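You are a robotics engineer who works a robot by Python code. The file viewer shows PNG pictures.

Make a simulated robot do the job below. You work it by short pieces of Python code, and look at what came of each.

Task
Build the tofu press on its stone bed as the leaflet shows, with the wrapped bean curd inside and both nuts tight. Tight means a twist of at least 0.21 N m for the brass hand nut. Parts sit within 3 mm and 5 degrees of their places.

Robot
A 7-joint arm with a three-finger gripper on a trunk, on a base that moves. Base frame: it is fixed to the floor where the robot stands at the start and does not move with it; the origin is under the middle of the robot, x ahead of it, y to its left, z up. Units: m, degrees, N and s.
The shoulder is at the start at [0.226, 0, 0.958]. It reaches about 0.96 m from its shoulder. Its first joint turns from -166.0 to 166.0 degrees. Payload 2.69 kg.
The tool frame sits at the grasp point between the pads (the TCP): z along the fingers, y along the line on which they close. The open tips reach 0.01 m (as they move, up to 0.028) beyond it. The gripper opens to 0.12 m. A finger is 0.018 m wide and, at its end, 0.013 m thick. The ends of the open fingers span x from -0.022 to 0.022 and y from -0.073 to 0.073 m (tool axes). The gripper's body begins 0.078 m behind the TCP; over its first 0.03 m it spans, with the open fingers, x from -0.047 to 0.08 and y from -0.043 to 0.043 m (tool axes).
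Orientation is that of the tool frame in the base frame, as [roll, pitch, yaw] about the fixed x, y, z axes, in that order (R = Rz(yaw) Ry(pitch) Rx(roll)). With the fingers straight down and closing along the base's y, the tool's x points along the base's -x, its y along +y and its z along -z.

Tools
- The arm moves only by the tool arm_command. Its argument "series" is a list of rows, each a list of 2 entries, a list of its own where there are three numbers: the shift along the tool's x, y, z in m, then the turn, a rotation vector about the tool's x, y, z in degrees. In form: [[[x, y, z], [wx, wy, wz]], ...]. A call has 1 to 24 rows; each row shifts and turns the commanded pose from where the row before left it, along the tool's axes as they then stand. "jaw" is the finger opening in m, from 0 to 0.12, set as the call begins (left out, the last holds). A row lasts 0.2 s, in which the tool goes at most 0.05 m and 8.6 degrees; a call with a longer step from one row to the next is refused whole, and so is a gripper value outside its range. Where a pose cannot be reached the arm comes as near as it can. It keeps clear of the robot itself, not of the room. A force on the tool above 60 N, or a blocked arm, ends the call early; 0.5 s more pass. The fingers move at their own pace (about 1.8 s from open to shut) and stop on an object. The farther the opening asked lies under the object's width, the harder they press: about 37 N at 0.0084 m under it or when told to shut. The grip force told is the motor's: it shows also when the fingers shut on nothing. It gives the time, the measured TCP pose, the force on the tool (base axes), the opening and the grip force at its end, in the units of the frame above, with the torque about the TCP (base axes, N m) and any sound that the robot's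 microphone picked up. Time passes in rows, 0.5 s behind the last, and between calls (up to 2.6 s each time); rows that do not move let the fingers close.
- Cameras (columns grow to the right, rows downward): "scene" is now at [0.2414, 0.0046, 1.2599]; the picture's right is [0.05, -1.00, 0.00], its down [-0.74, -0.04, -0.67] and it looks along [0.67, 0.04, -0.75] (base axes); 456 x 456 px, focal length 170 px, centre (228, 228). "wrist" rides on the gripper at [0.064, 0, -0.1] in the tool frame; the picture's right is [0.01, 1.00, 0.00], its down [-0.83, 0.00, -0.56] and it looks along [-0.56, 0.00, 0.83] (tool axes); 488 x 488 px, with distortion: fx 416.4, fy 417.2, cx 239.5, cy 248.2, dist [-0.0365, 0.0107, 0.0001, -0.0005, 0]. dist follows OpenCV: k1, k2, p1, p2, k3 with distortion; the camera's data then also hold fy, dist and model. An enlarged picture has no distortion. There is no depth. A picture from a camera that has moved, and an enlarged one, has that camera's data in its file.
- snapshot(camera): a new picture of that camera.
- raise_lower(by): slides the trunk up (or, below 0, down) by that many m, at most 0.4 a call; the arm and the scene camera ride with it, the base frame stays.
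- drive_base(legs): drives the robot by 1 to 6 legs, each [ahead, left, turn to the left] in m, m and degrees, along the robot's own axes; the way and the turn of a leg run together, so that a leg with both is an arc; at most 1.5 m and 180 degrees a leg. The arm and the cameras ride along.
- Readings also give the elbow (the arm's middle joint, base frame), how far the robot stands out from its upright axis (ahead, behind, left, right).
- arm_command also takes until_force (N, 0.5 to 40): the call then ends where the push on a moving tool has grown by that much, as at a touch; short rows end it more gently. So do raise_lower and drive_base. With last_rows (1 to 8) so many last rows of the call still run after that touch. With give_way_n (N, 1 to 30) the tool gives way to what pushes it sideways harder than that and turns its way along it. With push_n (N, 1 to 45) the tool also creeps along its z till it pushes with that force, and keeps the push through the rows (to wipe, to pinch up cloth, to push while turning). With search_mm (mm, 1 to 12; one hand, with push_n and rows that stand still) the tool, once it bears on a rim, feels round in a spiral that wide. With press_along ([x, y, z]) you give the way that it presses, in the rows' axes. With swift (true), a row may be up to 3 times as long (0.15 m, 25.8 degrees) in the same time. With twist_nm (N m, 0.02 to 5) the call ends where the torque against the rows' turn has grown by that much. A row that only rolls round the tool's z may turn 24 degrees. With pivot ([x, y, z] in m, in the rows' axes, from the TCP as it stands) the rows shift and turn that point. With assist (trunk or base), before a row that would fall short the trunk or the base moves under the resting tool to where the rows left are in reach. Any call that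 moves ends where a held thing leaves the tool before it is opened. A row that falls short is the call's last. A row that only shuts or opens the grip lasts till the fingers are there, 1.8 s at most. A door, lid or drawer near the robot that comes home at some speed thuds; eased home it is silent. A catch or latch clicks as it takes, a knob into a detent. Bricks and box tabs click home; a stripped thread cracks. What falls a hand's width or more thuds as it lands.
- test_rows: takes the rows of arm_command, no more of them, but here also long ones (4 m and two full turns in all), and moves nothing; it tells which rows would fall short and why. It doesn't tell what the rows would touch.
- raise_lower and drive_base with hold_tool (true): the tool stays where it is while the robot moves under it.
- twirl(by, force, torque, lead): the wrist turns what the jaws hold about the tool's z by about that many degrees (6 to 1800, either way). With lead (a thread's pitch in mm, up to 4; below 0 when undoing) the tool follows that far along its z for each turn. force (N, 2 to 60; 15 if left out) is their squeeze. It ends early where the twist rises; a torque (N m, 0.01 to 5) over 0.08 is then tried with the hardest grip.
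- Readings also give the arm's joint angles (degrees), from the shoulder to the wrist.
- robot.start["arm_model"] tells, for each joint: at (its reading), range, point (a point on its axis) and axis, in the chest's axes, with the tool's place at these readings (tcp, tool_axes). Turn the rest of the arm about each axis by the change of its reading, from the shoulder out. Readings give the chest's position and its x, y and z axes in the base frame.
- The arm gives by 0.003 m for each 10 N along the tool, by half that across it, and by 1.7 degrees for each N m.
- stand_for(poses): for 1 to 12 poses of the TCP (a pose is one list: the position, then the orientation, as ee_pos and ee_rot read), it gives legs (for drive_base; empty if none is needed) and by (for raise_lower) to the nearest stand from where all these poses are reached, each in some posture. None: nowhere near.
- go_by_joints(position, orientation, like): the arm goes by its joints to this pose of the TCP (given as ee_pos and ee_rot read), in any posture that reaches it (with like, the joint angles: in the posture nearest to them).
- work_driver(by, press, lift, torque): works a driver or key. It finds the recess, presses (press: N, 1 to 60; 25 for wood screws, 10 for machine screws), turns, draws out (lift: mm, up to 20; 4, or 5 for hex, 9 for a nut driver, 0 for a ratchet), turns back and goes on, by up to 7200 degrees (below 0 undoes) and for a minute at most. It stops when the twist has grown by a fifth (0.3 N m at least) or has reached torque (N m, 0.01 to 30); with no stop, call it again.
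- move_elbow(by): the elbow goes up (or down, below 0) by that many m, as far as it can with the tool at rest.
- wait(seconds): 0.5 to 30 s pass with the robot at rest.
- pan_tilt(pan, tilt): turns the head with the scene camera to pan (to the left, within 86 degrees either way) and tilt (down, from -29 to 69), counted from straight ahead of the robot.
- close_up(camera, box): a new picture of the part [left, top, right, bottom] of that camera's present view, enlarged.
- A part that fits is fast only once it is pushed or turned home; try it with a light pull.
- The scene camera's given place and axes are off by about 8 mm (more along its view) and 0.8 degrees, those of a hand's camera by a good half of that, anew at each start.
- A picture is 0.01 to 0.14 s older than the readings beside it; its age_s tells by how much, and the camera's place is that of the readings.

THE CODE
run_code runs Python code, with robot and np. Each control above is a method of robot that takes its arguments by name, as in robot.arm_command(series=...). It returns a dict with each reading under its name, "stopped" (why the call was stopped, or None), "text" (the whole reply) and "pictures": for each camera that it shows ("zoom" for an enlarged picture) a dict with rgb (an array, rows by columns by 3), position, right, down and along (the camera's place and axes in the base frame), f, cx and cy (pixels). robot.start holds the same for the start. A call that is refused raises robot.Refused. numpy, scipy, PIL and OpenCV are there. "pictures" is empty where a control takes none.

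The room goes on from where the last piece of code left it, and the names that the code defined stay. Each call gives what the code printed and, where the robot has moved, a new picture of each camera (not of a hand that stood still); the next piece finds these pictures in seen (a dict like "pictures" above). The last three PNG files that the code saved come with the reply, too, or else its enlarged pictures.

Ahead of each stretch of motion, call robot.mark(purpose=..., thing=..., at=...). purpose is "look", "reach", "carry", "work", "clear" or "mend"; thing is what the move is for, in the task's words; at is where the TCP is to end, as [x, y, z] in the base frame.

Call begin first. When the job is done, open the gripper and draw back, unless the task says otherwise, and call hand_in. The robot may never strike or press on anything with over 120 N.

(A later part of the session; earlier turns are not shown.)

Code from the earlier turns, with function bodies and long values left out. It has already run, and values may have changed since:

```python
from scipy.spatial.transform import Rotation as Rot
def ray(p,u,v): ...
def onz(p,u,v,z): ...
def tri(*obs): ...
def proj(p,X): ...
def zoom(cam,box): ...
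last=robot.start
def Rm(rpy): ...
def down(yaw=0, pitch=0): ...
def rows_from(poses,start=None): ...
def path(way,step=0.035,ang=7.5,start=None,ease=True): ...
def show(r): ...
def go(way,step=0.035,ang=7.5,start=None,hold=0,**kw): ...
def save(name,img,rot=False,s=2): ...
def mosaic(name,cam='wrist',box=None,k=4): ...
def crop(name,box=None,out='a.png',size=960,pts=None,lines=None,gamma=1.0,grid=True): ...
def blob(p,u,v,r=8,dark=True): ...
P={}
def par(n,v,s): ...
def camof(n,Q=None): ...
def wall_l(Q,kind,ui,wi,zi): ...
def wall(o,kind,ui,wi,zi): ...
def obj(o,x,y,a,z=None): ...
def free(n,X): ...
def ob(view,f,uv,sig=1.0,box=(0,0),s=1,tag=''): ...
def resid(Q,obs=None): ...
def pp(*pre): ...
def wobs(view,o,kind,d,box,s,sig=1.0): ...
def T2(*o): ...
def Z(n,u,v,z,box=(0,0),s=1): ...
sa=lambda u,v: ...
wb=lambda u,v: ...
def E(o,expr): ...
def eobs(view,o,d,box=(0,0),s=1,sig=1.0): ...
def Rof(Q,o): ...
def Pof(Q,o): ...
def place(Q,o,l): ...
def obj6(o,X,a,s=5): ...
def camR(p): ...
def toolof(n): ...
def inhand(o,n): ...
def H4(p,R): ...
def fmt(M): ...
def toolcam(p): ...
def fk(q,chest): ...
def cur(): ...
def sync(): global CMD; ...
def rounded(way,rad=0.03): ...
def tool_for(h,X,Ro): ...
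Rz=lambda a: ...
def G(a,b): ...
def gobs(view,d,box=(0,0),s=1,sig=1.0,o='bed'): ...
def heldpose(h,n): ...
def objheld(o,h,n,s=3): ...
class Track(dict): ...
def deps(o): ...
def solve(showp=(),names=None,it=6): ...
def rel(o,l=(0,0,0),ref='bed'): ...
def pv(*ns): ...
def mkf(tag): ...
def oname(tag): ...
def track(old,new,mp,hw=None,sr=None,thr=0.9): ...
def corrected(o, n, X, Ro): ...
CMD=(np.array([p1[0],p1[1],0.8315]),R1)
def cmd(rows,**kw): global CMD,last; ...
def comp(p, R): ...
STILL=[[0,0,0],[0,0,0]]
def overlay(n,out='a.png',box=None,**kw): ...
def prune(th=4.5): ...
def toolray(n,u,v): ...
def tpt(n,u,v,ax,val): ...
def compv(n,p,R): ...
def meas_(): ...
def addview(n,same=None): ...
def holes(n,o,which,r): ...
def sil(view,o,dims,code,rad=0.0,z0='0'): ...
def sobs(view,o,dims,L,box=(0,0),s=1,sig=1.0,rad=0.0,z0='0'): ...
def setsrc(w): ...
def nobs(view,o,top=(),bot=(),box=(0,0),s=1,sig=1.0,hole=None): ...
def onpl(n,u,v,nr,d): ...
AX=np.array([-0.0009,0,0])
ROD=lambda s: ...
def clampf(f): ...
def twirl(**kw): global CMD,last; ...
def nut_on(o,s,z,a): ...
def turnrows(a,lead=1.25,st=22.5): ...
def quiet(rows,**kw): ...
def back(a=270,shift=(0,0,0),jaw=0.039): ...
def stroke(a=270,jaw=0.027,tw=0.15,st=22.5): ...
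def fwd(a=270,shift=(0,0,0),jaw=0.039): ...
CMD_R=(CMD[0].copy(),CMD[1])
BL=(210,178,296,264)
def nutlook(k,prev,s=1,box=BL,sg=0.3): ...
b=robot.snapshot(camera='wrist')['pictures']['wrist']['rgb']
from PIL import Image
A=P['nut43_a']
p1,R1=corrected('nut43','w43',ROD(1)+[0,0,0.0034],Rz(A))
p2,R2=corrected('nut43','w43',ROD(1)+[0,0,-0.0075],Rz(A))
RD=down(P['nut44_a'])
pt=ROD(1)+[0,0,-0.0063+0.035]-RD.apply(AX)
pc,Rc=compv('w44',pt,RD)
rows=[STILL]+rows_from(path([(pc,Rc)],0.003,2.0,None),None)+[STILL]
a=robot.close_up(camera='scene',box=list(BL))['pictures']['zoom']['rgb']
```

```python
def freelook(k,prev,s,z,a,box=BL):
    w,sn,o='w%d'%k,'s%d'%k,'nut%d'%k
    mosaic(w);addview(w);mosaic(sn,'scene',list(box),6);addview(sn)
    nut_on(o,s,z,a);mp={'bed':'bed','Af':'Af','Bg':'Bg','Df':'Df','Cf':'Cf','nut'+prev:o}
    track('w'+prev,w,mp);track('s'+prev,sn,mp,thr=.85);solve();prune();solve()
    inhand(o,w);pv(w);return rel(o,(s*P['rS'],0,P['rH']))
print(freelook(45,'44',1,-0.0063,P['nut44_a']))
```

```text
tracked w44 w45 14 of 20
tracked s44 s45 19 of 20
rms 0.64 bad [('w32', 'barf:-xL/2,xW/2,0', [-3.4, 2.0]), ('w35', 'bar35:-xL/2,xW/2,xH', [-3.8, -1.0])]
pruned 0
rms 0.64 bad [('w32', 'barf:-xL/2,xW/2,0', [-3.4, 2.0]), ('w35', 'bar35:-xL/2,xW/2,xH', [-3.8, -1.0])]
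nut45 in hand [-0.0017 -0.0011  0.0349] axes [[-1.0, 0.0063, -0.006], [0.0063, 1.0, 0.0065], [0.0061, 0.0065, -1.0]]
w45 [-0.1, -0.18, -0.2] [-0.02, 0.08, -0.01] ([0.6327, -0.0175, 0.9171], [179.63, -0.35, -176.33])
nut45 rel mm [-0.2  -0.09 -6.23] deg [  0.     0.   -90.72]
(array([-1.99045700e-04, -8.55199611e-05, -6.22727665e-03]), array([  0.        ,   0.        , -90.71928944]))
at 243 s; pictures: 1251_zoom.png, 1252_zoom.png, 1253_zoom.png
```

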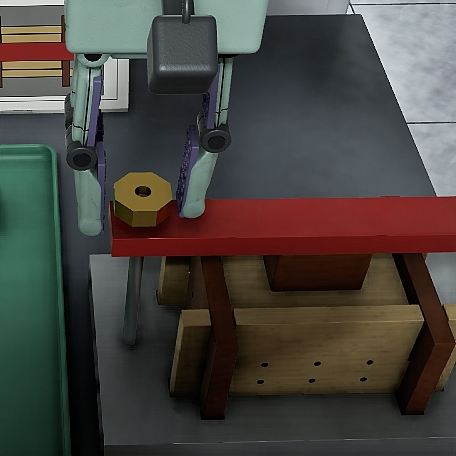

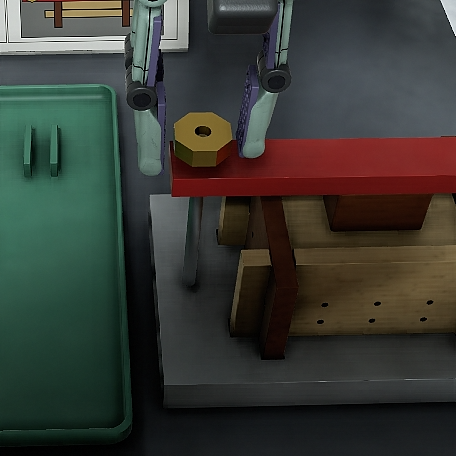

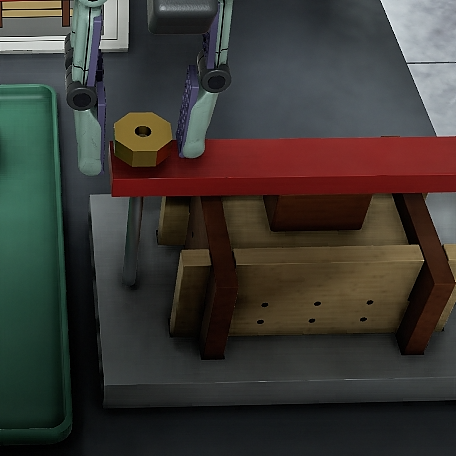

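```python
r=quiet([[[-0.0007,-0.0009,0],[0,0,0]],STILL,[[0,0,0.0004],[0,0,0]]]+turnrows(270),jaw=0.027,twist_nm=0.15)
if not r['stopped']:
    r=back(270,shift=(0,0,0.0004))
    print(freelook(46,'45',1,-0.0072,P['nut45_a']))
```

```text
t 246.8 [0.6341, -0.0181, 0.9152] [179.9, 0.4, -86.4] F [0.4, -0.7, 2.4] T [0.04, -0.02, 0.02] gap 0.0296 10.9 q7 139.9 None []
t 250.4 [0.6341, -0.0176, 0.9149] [179.9, -0.2, -175.9] F [-1.2, 0.3, 0.0] T [0.0, 0.0, -0.01] gap 0.039 0.0 q7 -127.3 None []
tracked w45 w46 14 of 14
tracked s45 s46 19 of 19
rms 0.65 bad [('w32', 'barf:-xL/2,xW/2,0', [-3.4, 2.0]), ('w35', 'bar35:-xL/2,xW/2,xH', [-3.8, -1.0])]
pruned 0
rms 0.65 bad [('w32', 'barf:-xL/2,xW/2,0', [-3.4, 2.0]), ('w35', 'bar35:-xL/2,xW/2,xH', [-3.8, -1.0])]
nut46 in hand [-0.0004 -0.0004  0.0347] axes [[-1.0, 0.0055, -0.0037], [0.0054, 1.0, 0.0015], [0.0037, 0.0014, -1.0]]
w46 [-0.1, 0.9, -0.24] [0.0, -0.01, 0.11] ([0.6337, -0.018, 0.9162], [179.92, -0.21, -176.01])
nut46 rel mm [-0.14  0.12 -6.93] deg [  0.     0.   -90.45]
(array([-0.00013888,  0.00012124, -0.00693269]), array([  0.       ,   0.       , -90.4452392]))
at 250 s; pictures: scene, wrist, 1282_zoom.png, 1283_zoom.png, 1284_zoom.png
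```

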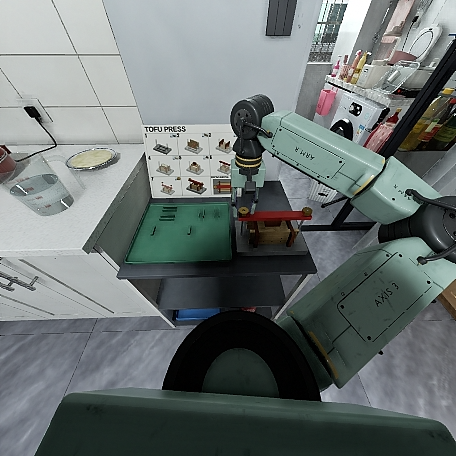

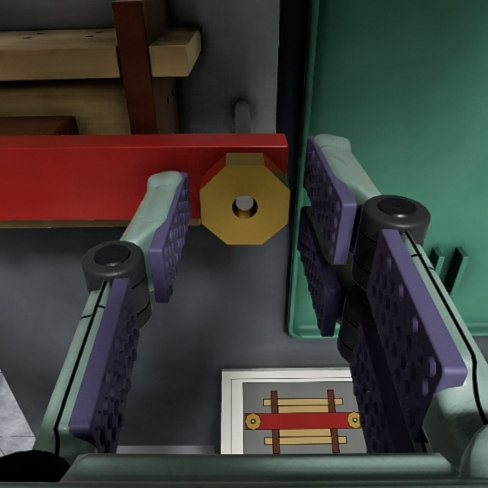

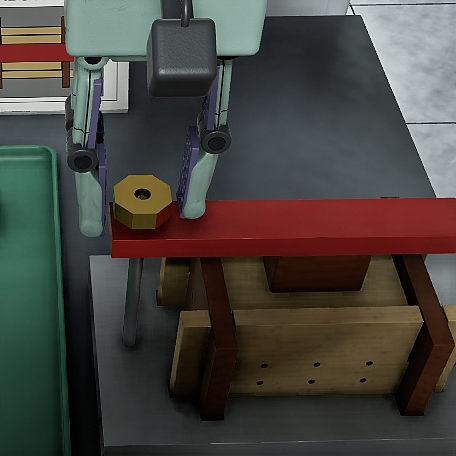

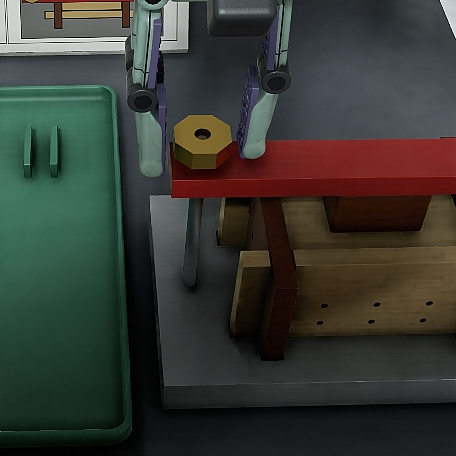

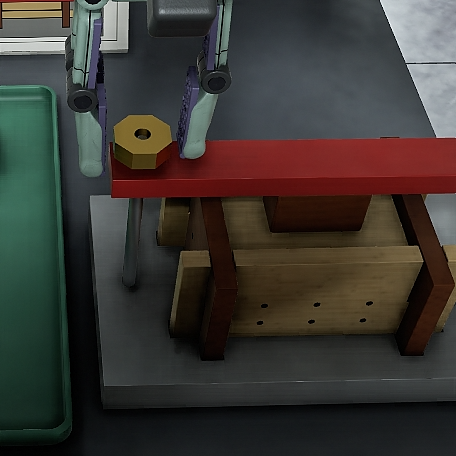

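```python
n=0
for i in range(5):
    r=stroke()
    if r['stopped'] or abs(r['force'][2])>8: break
    r=back();n+=1
    if r['stopped']: break
print(n)
if not r['stopped']: print(freelook(47,'46',1,-0.0069-n*0.00094,P['nut46_a']))
```

```text
t 254.0 [0.635, -0.0185, 0.9139] [179.8, 0.0, -86.2] F [0.0, -2.5, 0.4] T [-0.07, -0.11, 0.01] gap 0.0299 10.9 q7 139.9 None []
t 257.4 [0.6329, -0.017, 0.9152] [179.8, -0.1, -175.9] F [0.4, 1.2, 0.0] T [-0.01, 0.0, 0.02] gap 0.0392 0.0 q7 -127.3 None []
t 261.1 [0.6335, -0.0186, 0.9128] [-180.0, -0.1, -86.2] F [0.8, -3.3, 0.5] T [-0.06, 0.08, 0.0] gap 0.0295 11.1 q7 139.3 None []
t 264.7 [0.6336, -0.0176, 0.9126] [-180.0, 0.0, -175.8] F [-0.1, 0.0, 0.8] T [0.0, 0.01, -0.01] gap 0.0393 0.1 q7 -128.1 None []
t 268.1 [0.6341, -0.0185, 0.9122] [179.8, 0.0, -86.4] F [-1.2, -3.0, 0.3] T [-0.09, -0.05, 0.07] gap 0.0295 10.7 q7 139.5 None []
t 271.6 [0.6345, -0.0181, 0.9119] [179.9, -0.2, -176.2] F [-0.4, -0.3, -0.3] T [-0.03, 0.0, 0.01] gap 0.0391 0.1 q7 -127.9 None []
t 275.0 [0.6335, -0.0174, 0.9096] [179.9, 0.2, -86.1] F [0.5, 0.7, -0.7] T [-0.07, -0.06, 0.02] gap 0.0296 10.6 q7 139.3 None []
t 278.5 [0.6337, -0.0171, 0.9093] [-179.9, -0.3, -176.1] F [-0.7, 0.2, -0.3] T [-0.01, 0.02, -0.02] gap 0.0391 0.2 q7 -128.1 None []
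t 280.9 [0.6326, -0.0196, 0.9094] [-179.7, 0.1, 75.7] F [-1.1, -4.8, 0.6] T [-0.13, 0.05, -0.07] gap 0.0298 10.4 q7 -22.4 stopped in row 8: the torque grew by the amount asked; the commanded pose is now the measured one []
4
at 281 s; pictures: scene, wrist
```

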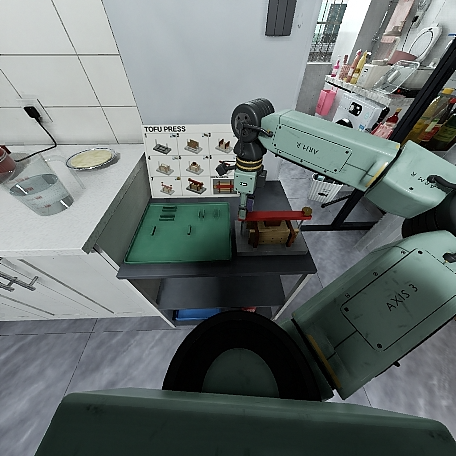

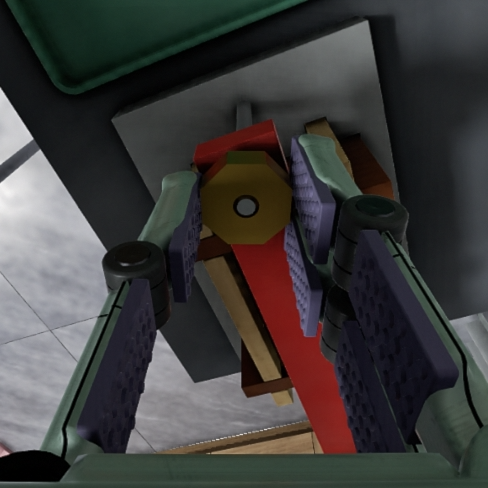

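```python
print(last['text']); print(CMD[0],CMD[1].as_euler('xyz',degrees=True))
r=robot.wait(seconds=0.5);print(r['text'])
save('a.png',zoom('scene',[235,180,331,266])['rgb']);save('b.png',zoom('wrist',[165,110,325,270])['rgb'])
```

```text
clock: 280.9
ee_pos: [0.6326, -0.0196, 0.9094]
ee_rot: [-179.7, 0.1, 75.7]
force: [-1.1, -4.8, 0.6]
wrist_torque: [-0.13, 0.05, -0.07]
finger_gap: 0.0298
grip_force: 10.4
joint angles: [65.3, 111.6, -74.0, 114.3, -63.5, 94.9, -22.4]
elbow: [0.3949, -0.2855, 1.1023]
joints allow a turn about the tool's z of: [60.0, -150.0]
trunk travel left (down, up): [-0.536, 0.078]
robot x, y, heading: [-0.0019, -0.0026, -0.0]
stands out: [0.686, 0.306, 0.306, 0.36]
chest position: [0.1255, 0.0001, 0.9583]
chest axes: [[1.0, -0.0003, 0.0001], [0.0003, 1.0, 0.0003], [-0.0001, -0.0003, 1.0]]
head pan, tilt: [3.1, 48.2]
stopped in row 8: the torque grew by the amount asked; the commanded pose is now the measured one
[ 0.63235534 -0.02004444  0.90897939] [-1.79702741e+02  9.06277264e-02  7.56446148e+01]
clock: 281.4
ee_pos: [0.6326, -0.0195, 0.9094]
ee_rot: [-179.8, 0.1, 75.7]
force: [-2.4, -6.5, 0.9]
mean force: [-1.43, -5.73, 0.51]
wrist_torque: [-0.14, 0.06, -0.08]
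finger_gap: 0.0298
grip_force: 10.6
joint angles: [65.3, 111.6, -74.0, 114.4, -63.6, 94.9, -22.4]
elbow: [0.3949, -0.2855, 1.1023]
trunk travel left (down, up): [-0.536, 0.078]
robot x, y, heading: [-0.0018, -0.0025, -0.0]
stands out: [0.685, 0.306, 0.306, 0.36]
chest position: [0.1256, 0.0001, 0.9583]
chest axes: [[1.0, -0.0001, 0.0001], [0.0001, 1.0, 0.0004], [-0.0001, -0.0004, 1.0]]
head pan, tilt: [3.1, 48.2]
at 281 s; pictures: scene, wrist, a.png, b.png
```

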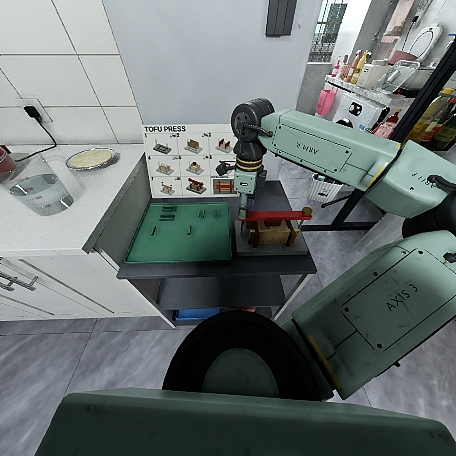

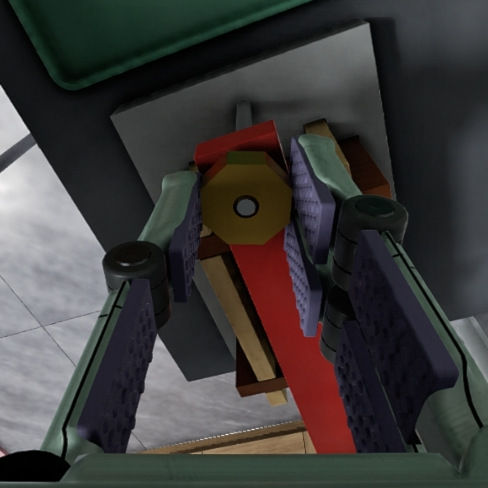

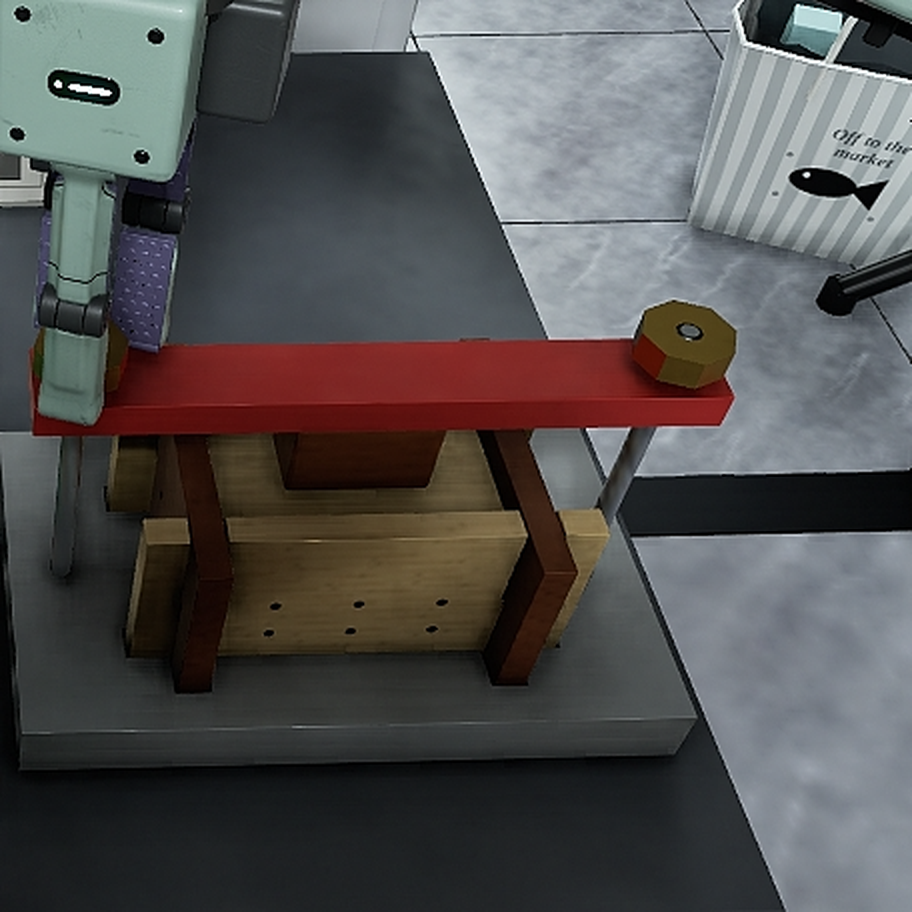

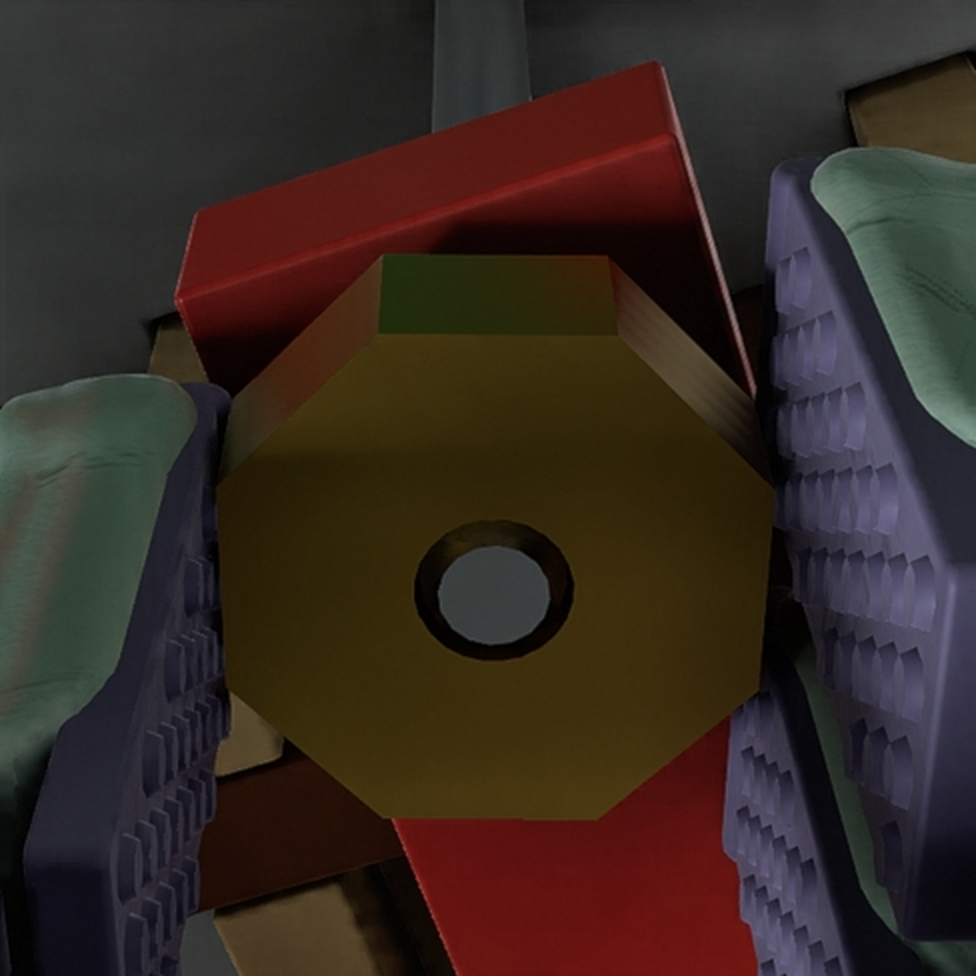

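```python
import cv2
mosaic('s47','scene',list(BL),6);addview('s47')
mp={'bed':'bed','Af':'Af','Bg':'Bg','Df':'Df','Cf':'Cf'}
track('s46','s47',mp,thr=.85);solve();pv('s46');pv('s47')
```

```text
tracked s46 s47 13 of 13
rms 0.65 bad [('w32', 'barf:-xL/2,xW/2,0', [-3.4, 2.0]), ('w35', 'bar35:-xL/2,xW/2,xH', [-3.8, -1.0])]
s46 [-0.0, -0.0, -0.2] [0.01, -0.01, -0.07] ([0.3145, 0.0149, 1.1701], [-179.1, -75.42, 2.18])
s47 [-0.06, -0.05, -0.23] [0.01, 0.01, -0.05] ([0.3145, 0.0146, 1.1694], [-178.97, -75.43, 2.03])
at 281 s; pictures: 1301_zoom.png, 1302_zoom.png, 1303_zoom.png
```

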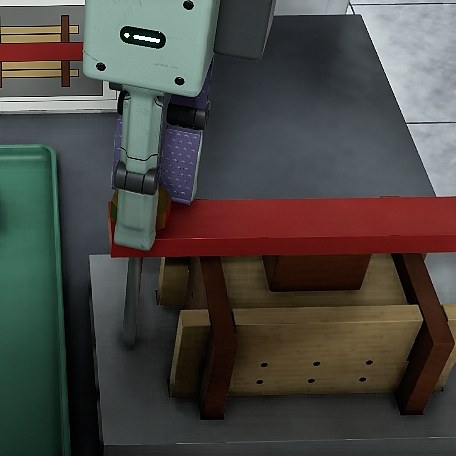

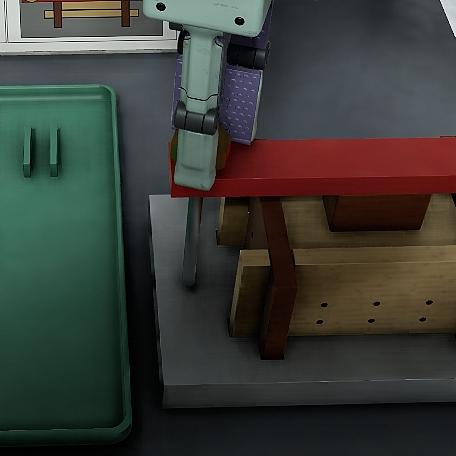

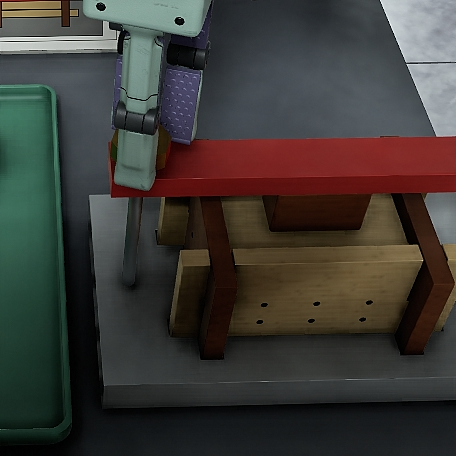

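```python
def snug(a,jaw=0.022,st=4.0,F=None):
    F=np.array(last.get('mean force',last['force']) if F is None else F,float)
    d=CMD[1].inv().apply(F*[0.00015,0.00015,0.0003]);rows=turnrows(a,st=st);n=len(rows)
    rows=[[[float(x) for x in np.array(s)+d/n],w] for s,w in rows]
    r=quiet(rows+[STILL]*2,jaw=jaw);print('   mean',r.get('mean force'));return r
r=snug(16,F=[-1.43,-5.73,0.5])
```

```text
t 282.9 [0.6336, -0.0186, 0.9098] [-179.5, 0.2, 60.4] F [-2.4, -2.7, 1.2] T [-0.11, -0.03, 0.34] gap 0.0302 31.7 q7 -6.8 None []
   mean [-2.19, -2.89, 1.01]
at 283 s; pictures: scene, wrist
```

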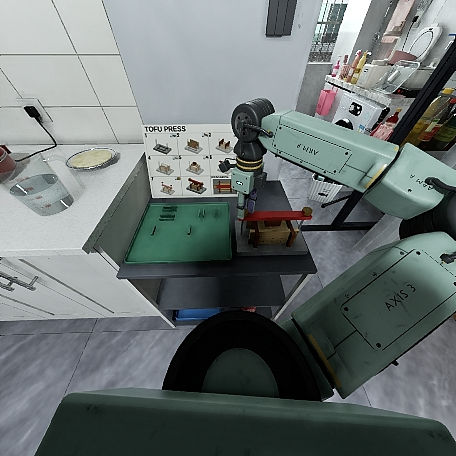

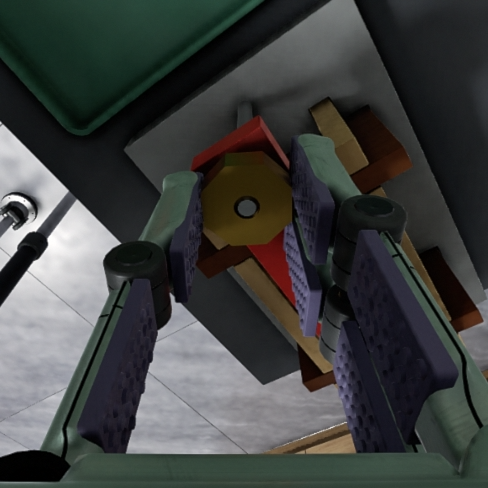

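```python
for i in range(2):
    r=robot.wait(seconds=0.5);print(r['wrist_torque'],r['mean force'],r['ee_pos'],r['ee_rot'],[(k,r[k]) for k in r if 'sound' in k or 'heard' in k])
last=r
print(r['text'])
save('a.png',zoom('scene',[235,180,331,266])['rgb']);save('b.png',zoom('wrist',[165,110,325,270])['rgb'])
```

```text
[-0.16, 0.0, 0.27] [-2.83, -2.87, 0.48] [0.6336, -0.0186, 0.9098] [-179.7, 0.2, 60.3] []
[-0.12, 0.02, 0.23] [-2.62, -2.42, 0.44] [0.6336, -0.0186, 0.9098] [-179.7, 0.2, 60.2] []
clock: 283.9
ee_pos: [0.6336, -0.0186, 0.9098]
ee_rot: [-179.7, 0.2, 60.2]
force: [-2.0, -3.1, 0.8]
mean force: [-2.62, -2.42, 0.44]
wrist_torque: [-0.12, 0.02, 0.23]
finger_gap: 0.0302
grip_force: 31.7
joint angles: [65.1, 110.6, -73.5, 114.3, -63.9, 95.8, -6.6]
elbow: [0.3952, -0.2858, 1.0938]
trunk travel left (down, up): [-0.536, 0.078]
robot x, y, heading: [-0.0018, -0.0025, -0.0]
stands out: [0.687, 0.306, 0.306, 0.361]
chest position: [0.1256, 0.0003, 0.9582]
chest axes: [[1.0, 0.0, 0.0002], [0.0, 1.0, 0.0002], [-0.0002, -0.0002, 1.0]]
head pan, tilt: [3.1, 48.2]
at 284 s; pictures: scene, wrist, a.png, b.png
```

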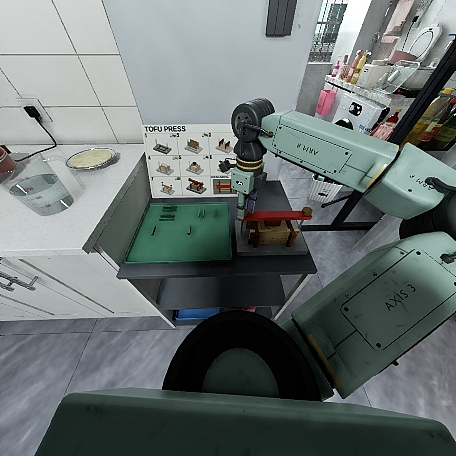

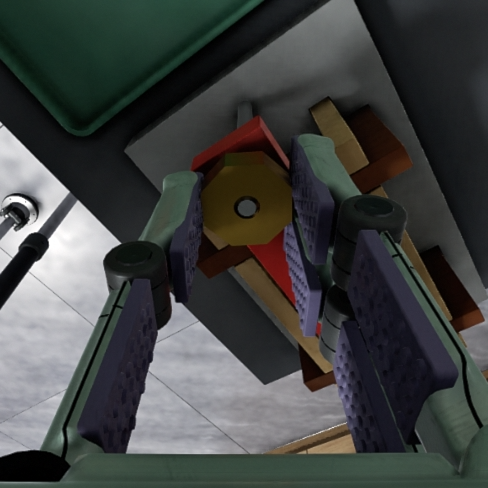

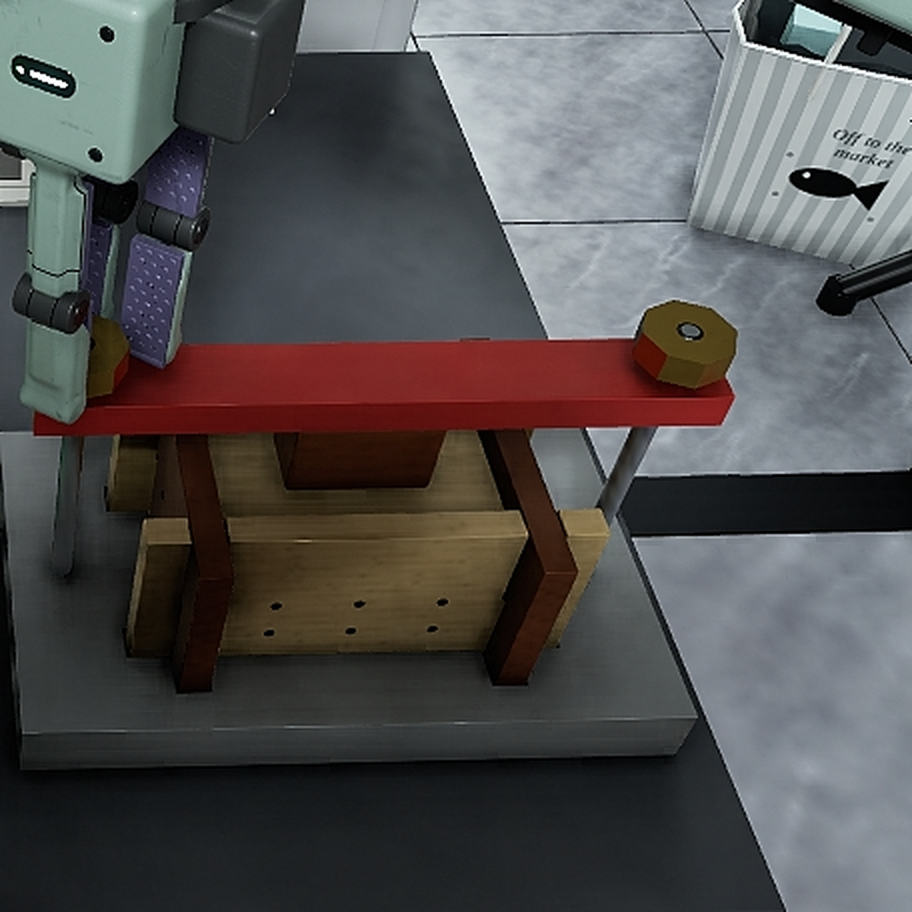

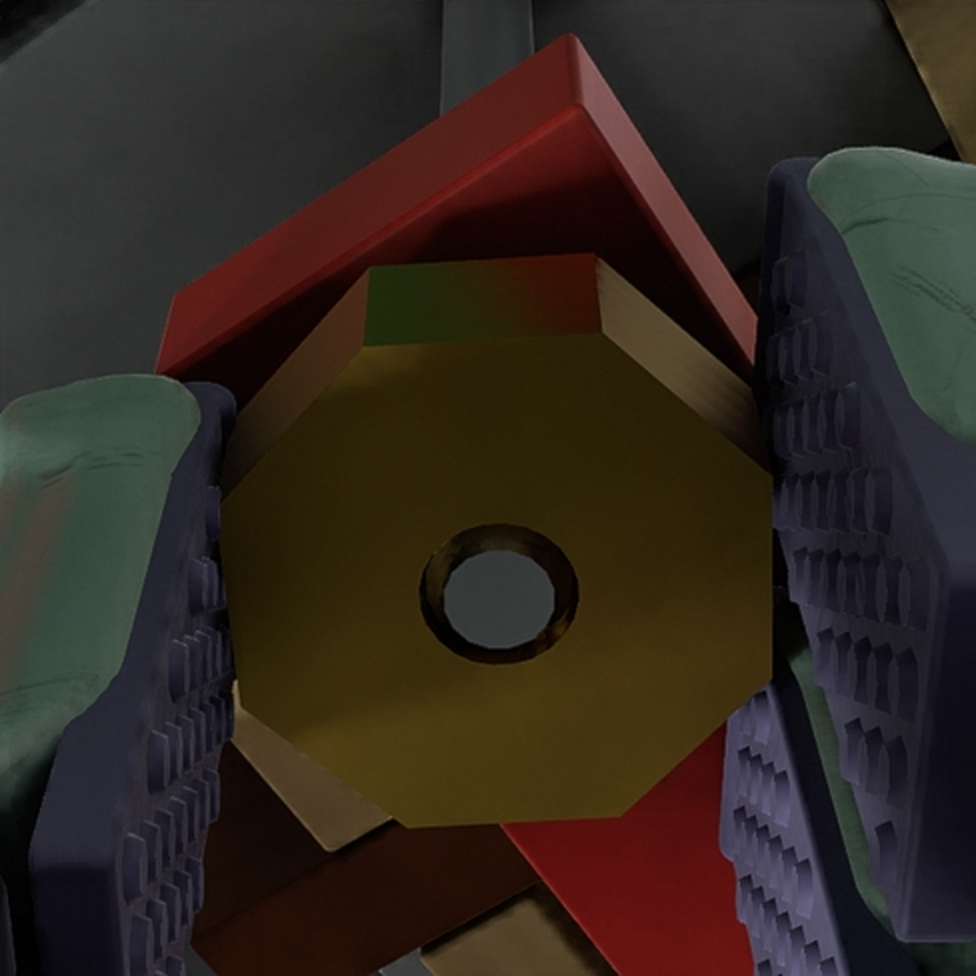

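```python
r=snug(8,jaw=0.022,st=2.7)
save('b.png',zoom('wrist',[165,110,325,270])['rgb'])
```

```text
t 285.2 [0.6325, -0.0186, 0.9093] [-179.6, 0.1, 52.4] F [-3.1, -0.4, -0.1] T [-0.03, 0.08, 0.29] gap 0.0302 32.2 q7 0.7 None []
   mean [-2.85, -0.33, -0.19]
at 285 s; pictures: scene, wrist, b.png
```

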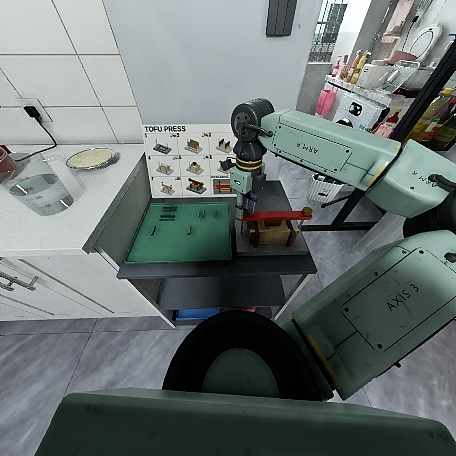

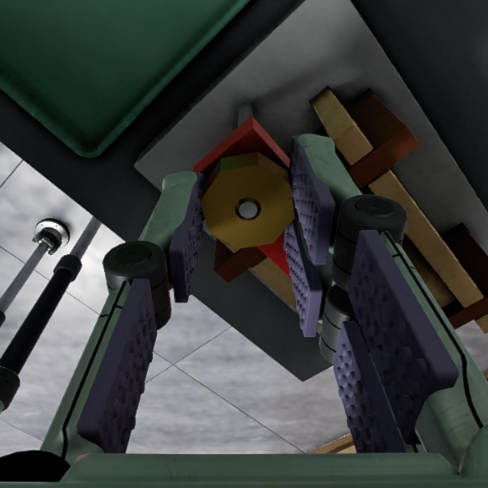

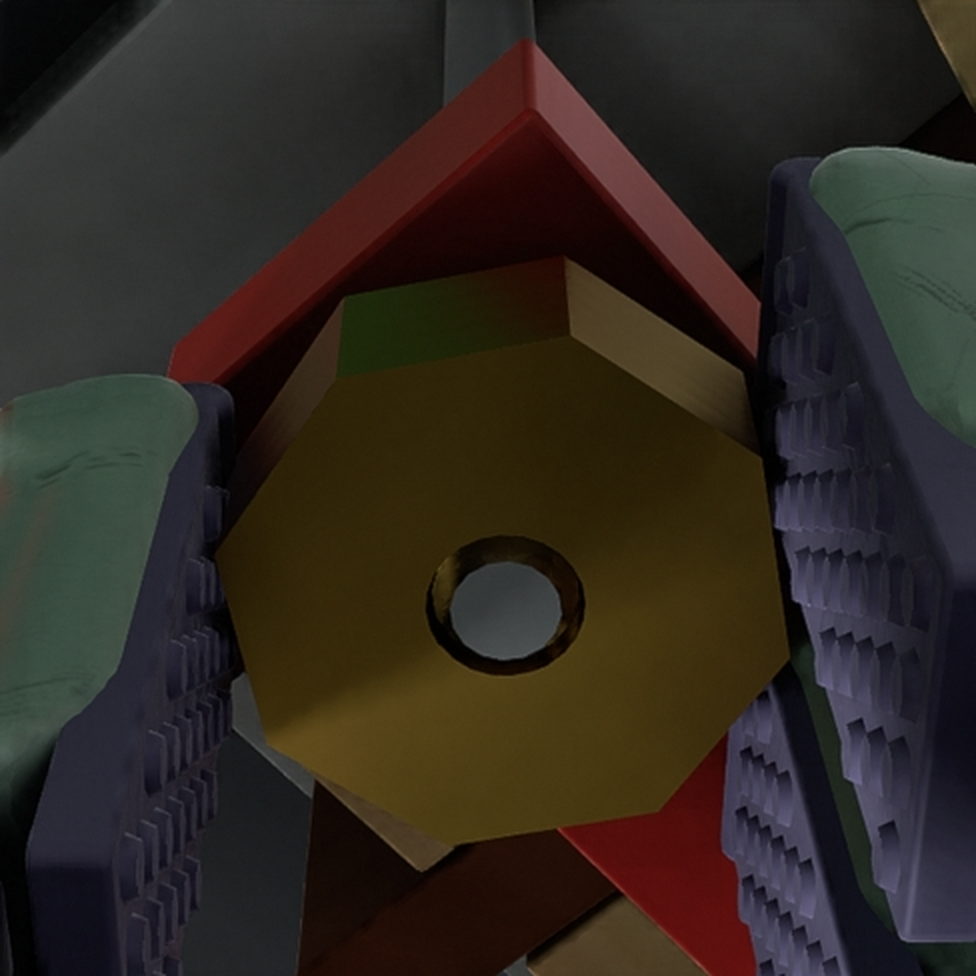

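```python
m=meas_();print(m[0],CMD[0])
RD=down(-17.7-90)
print(RD.as_euler('xyz',degrees=True))
pt=ROD(-1)+[0,0,-0.0116+0.0325]-RD.apply(AX)
off=CMD[0]-(ROD(1)+[0,0,0.0213]-m[1].apply([-0.0015,0.0003,0]))+np.array([-0.0004,0,0])+np.array([-0.0007,-0.0007,0])
print(off)
pc=pt+off;Rc=CMD[1]*m[1].inv()*RD
Rc=Rot.from_rotvec((CMD[1]*m[1].inv()).as_rotvec()*[1,1,0])*RD
p0=CMD[0].copy()
way=rounded([(p0+[0,0,0.04],CMD[1],0.015),(pc+[0,0,0.04],Rc,0.03),(pc,Rc,0.008)],[0.015,0.015]) if False else None
print(pc,Rc.as_euler('xyz',degrees=True))
```

```text
[ 0.63272728 -0.01850681  0.90934194] [ 0.63163613 -0.02121286  0.90917865]
[180.    0.   72.3]
[-0.00430355 -0.00514137 -0.0006015 ]
[ 0.64703659 -0.22577214  0.90877863] [1.79881941e+02 1.74737304e-01 7.22998200e+01]
at 285 s; pictures: none, as the robot has not moved
```

```python
robot.mark(purpose='reach',thing='first brass hand nut',at=[float(x) for x in pt])
way=rounded([(p0+[0,0,0.042],CMD[1],0.016),(pc+[0,0,0.042],Rc,0.035),(pc,Rc,0.01)],[0.02,0.018])
rows=[STILL]+rows_from(path(way),None)+[STILL]
print(len(rows))
r=cmd(rows,jaw=0.044)
save('a.png',zoom('scene',[235,180,331,266])['rgb']);save('b.png',zoom('wrist',[165,110,325,270])['rgb'])
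```

```text
15
t 288.8 pos [0.6496, -0.2244, 0.9098] rot [179.8, 0.0, 72.7] F [0.2, 0.5, -0.3] T [0.02, 0.01, 0.02] gap 0.0439 grip 0.1 stop None
   q [80.8, 105.1, -74.8, 100.7, -72.1, 101.5, -48.9] elbow [0.3161, -0.3341, 1.0615] chest [0.1257, 0.0004, 0.9582]
   + joints allow a turn about the tool's z of [80.0, -120.0]
   cmd ([0.647, -0.2258, 0.9088], [179.88, 0.17, 72.3])
at 289 s; pictures: scene, wrist, a.png, b.png
```

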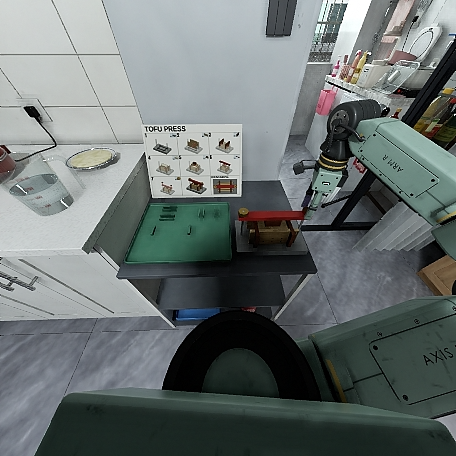

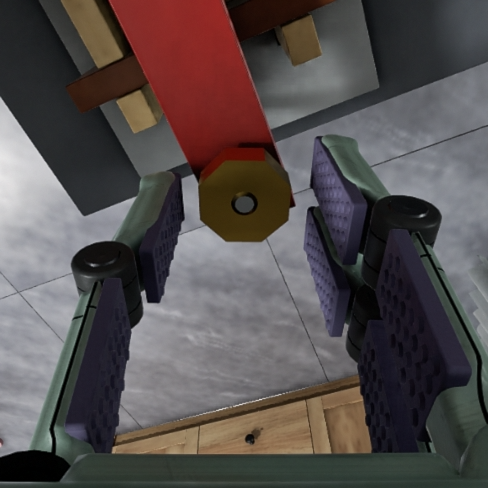

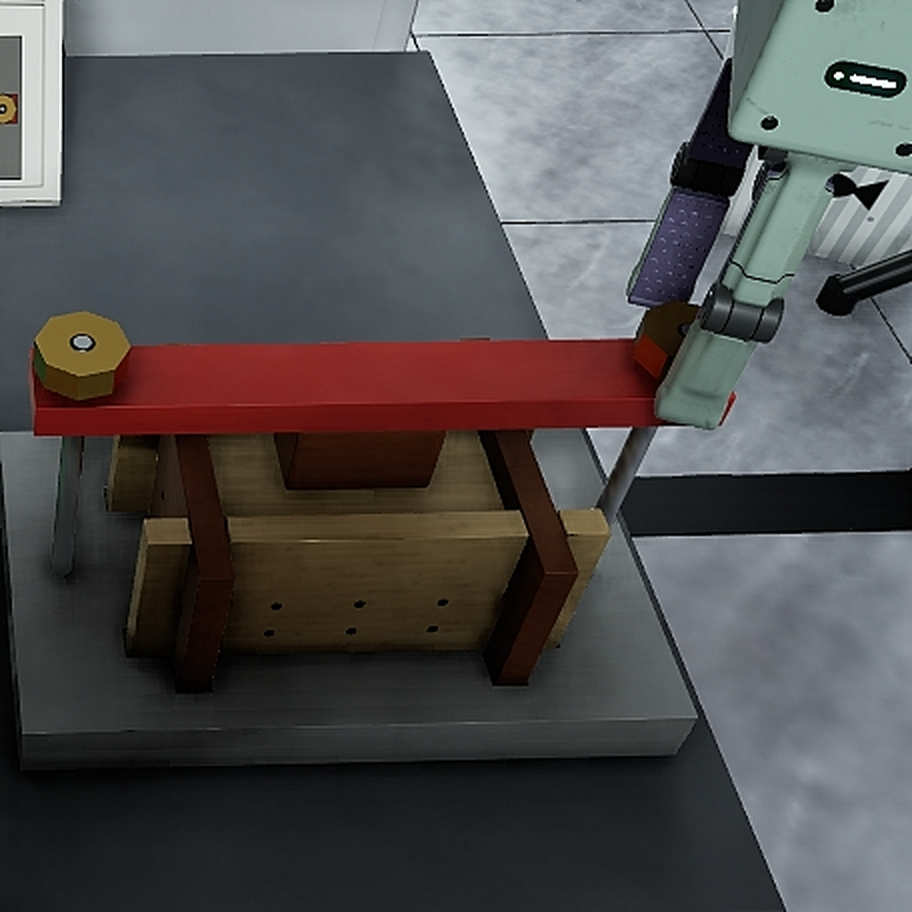

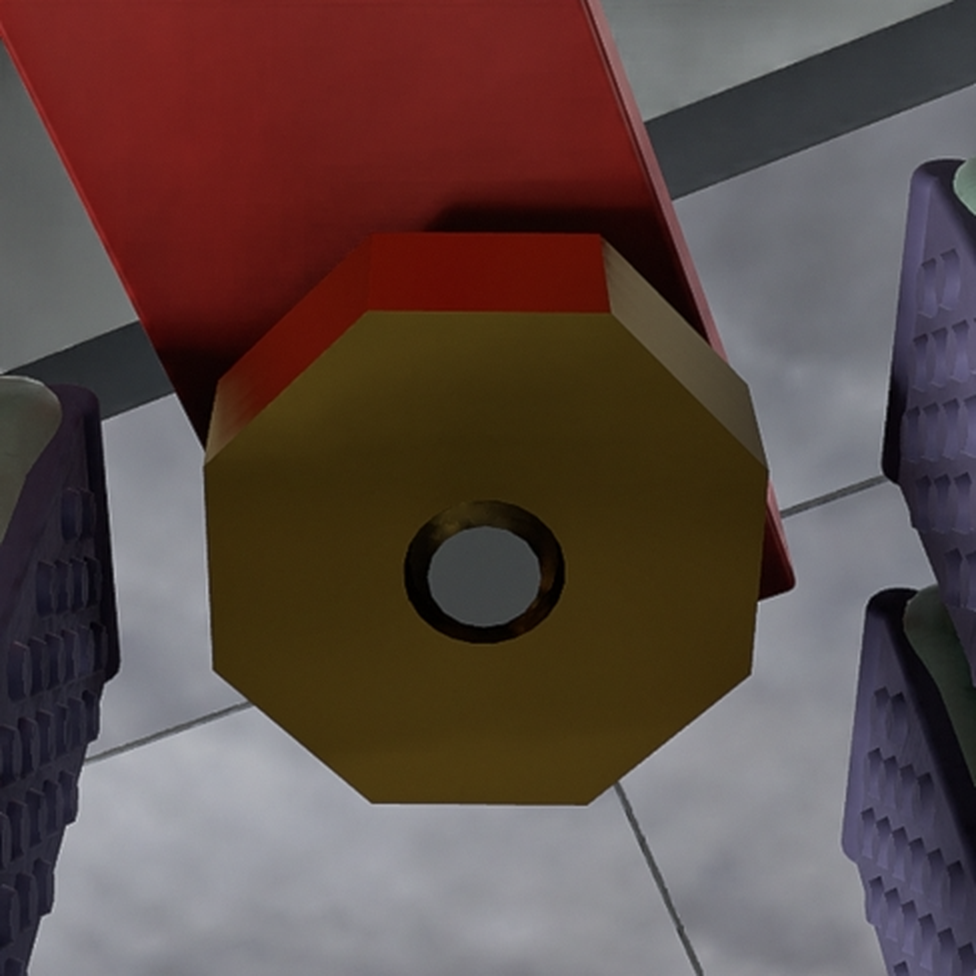

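```python
robot.mark(purpose='work',thing='first brass hand nut',at=[float(x) for x in pt])
r=quiet([[[0.0007,-0.0005,0],[0,0,0]],STILL]+turnrows(14,st=3.5)+[STILL],jaw=0.02)
save('b.png',zoom('wrist',[165,110,325,270])['rgb'])
```

```text
t 291.2 [0.649, -0.2224, 0.909] [179.8, 0.3, 59.4] F [-3.1, -2.5, 0.1] T [-0.07, 0.12, 0.35] gap 0.0298 32.8 q7 -35.6 None []
at 291 s; pictures: scene, wrist, b.png
```

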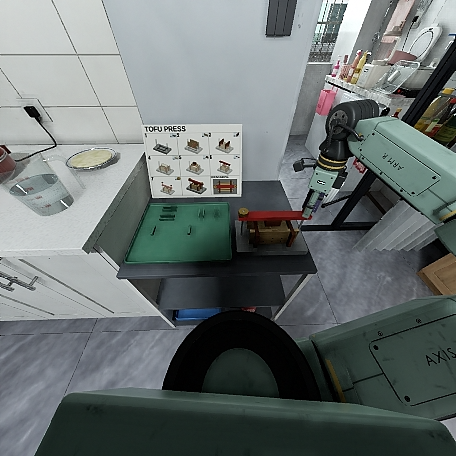

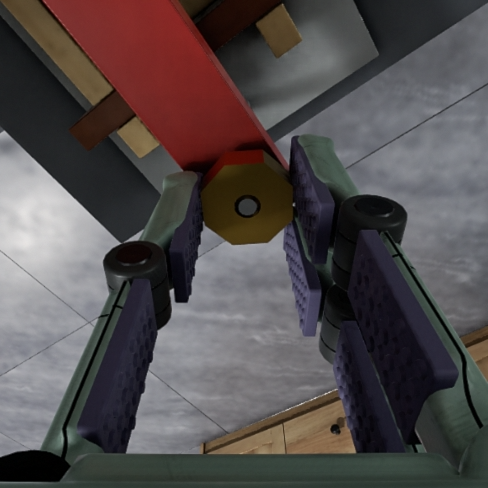

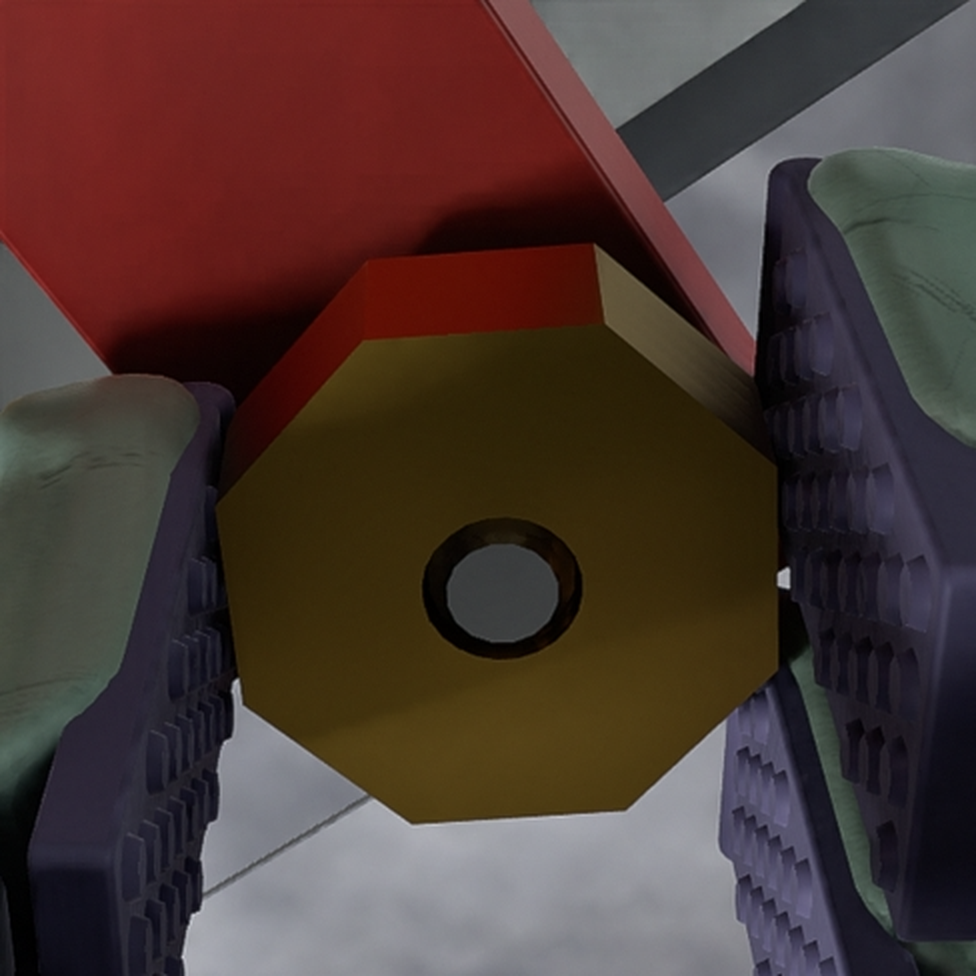

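```python
r=snug(4,jaw=0.02,st=2.0,F=[-3.1,-2.5,0])
save('b.png',zoom('wrist',[165,110,325,270])['rgb']);save('a.png',zoom('scene',[235,180,331,266])['rgb'])
```

```text
t 292.1 [0.6489, -0.2226, 0.9102] [179.7, -0.3, 55.0] F [-0.2, 2.6, 0.1] T [0.06, -0.06, 0.34] gap 0.0298 32.6 q7 -31.6 None []
   mean [-0.26, 1.66, -0.09]
at 292 s; pictures: scene, wrist, b.png, a.png
```

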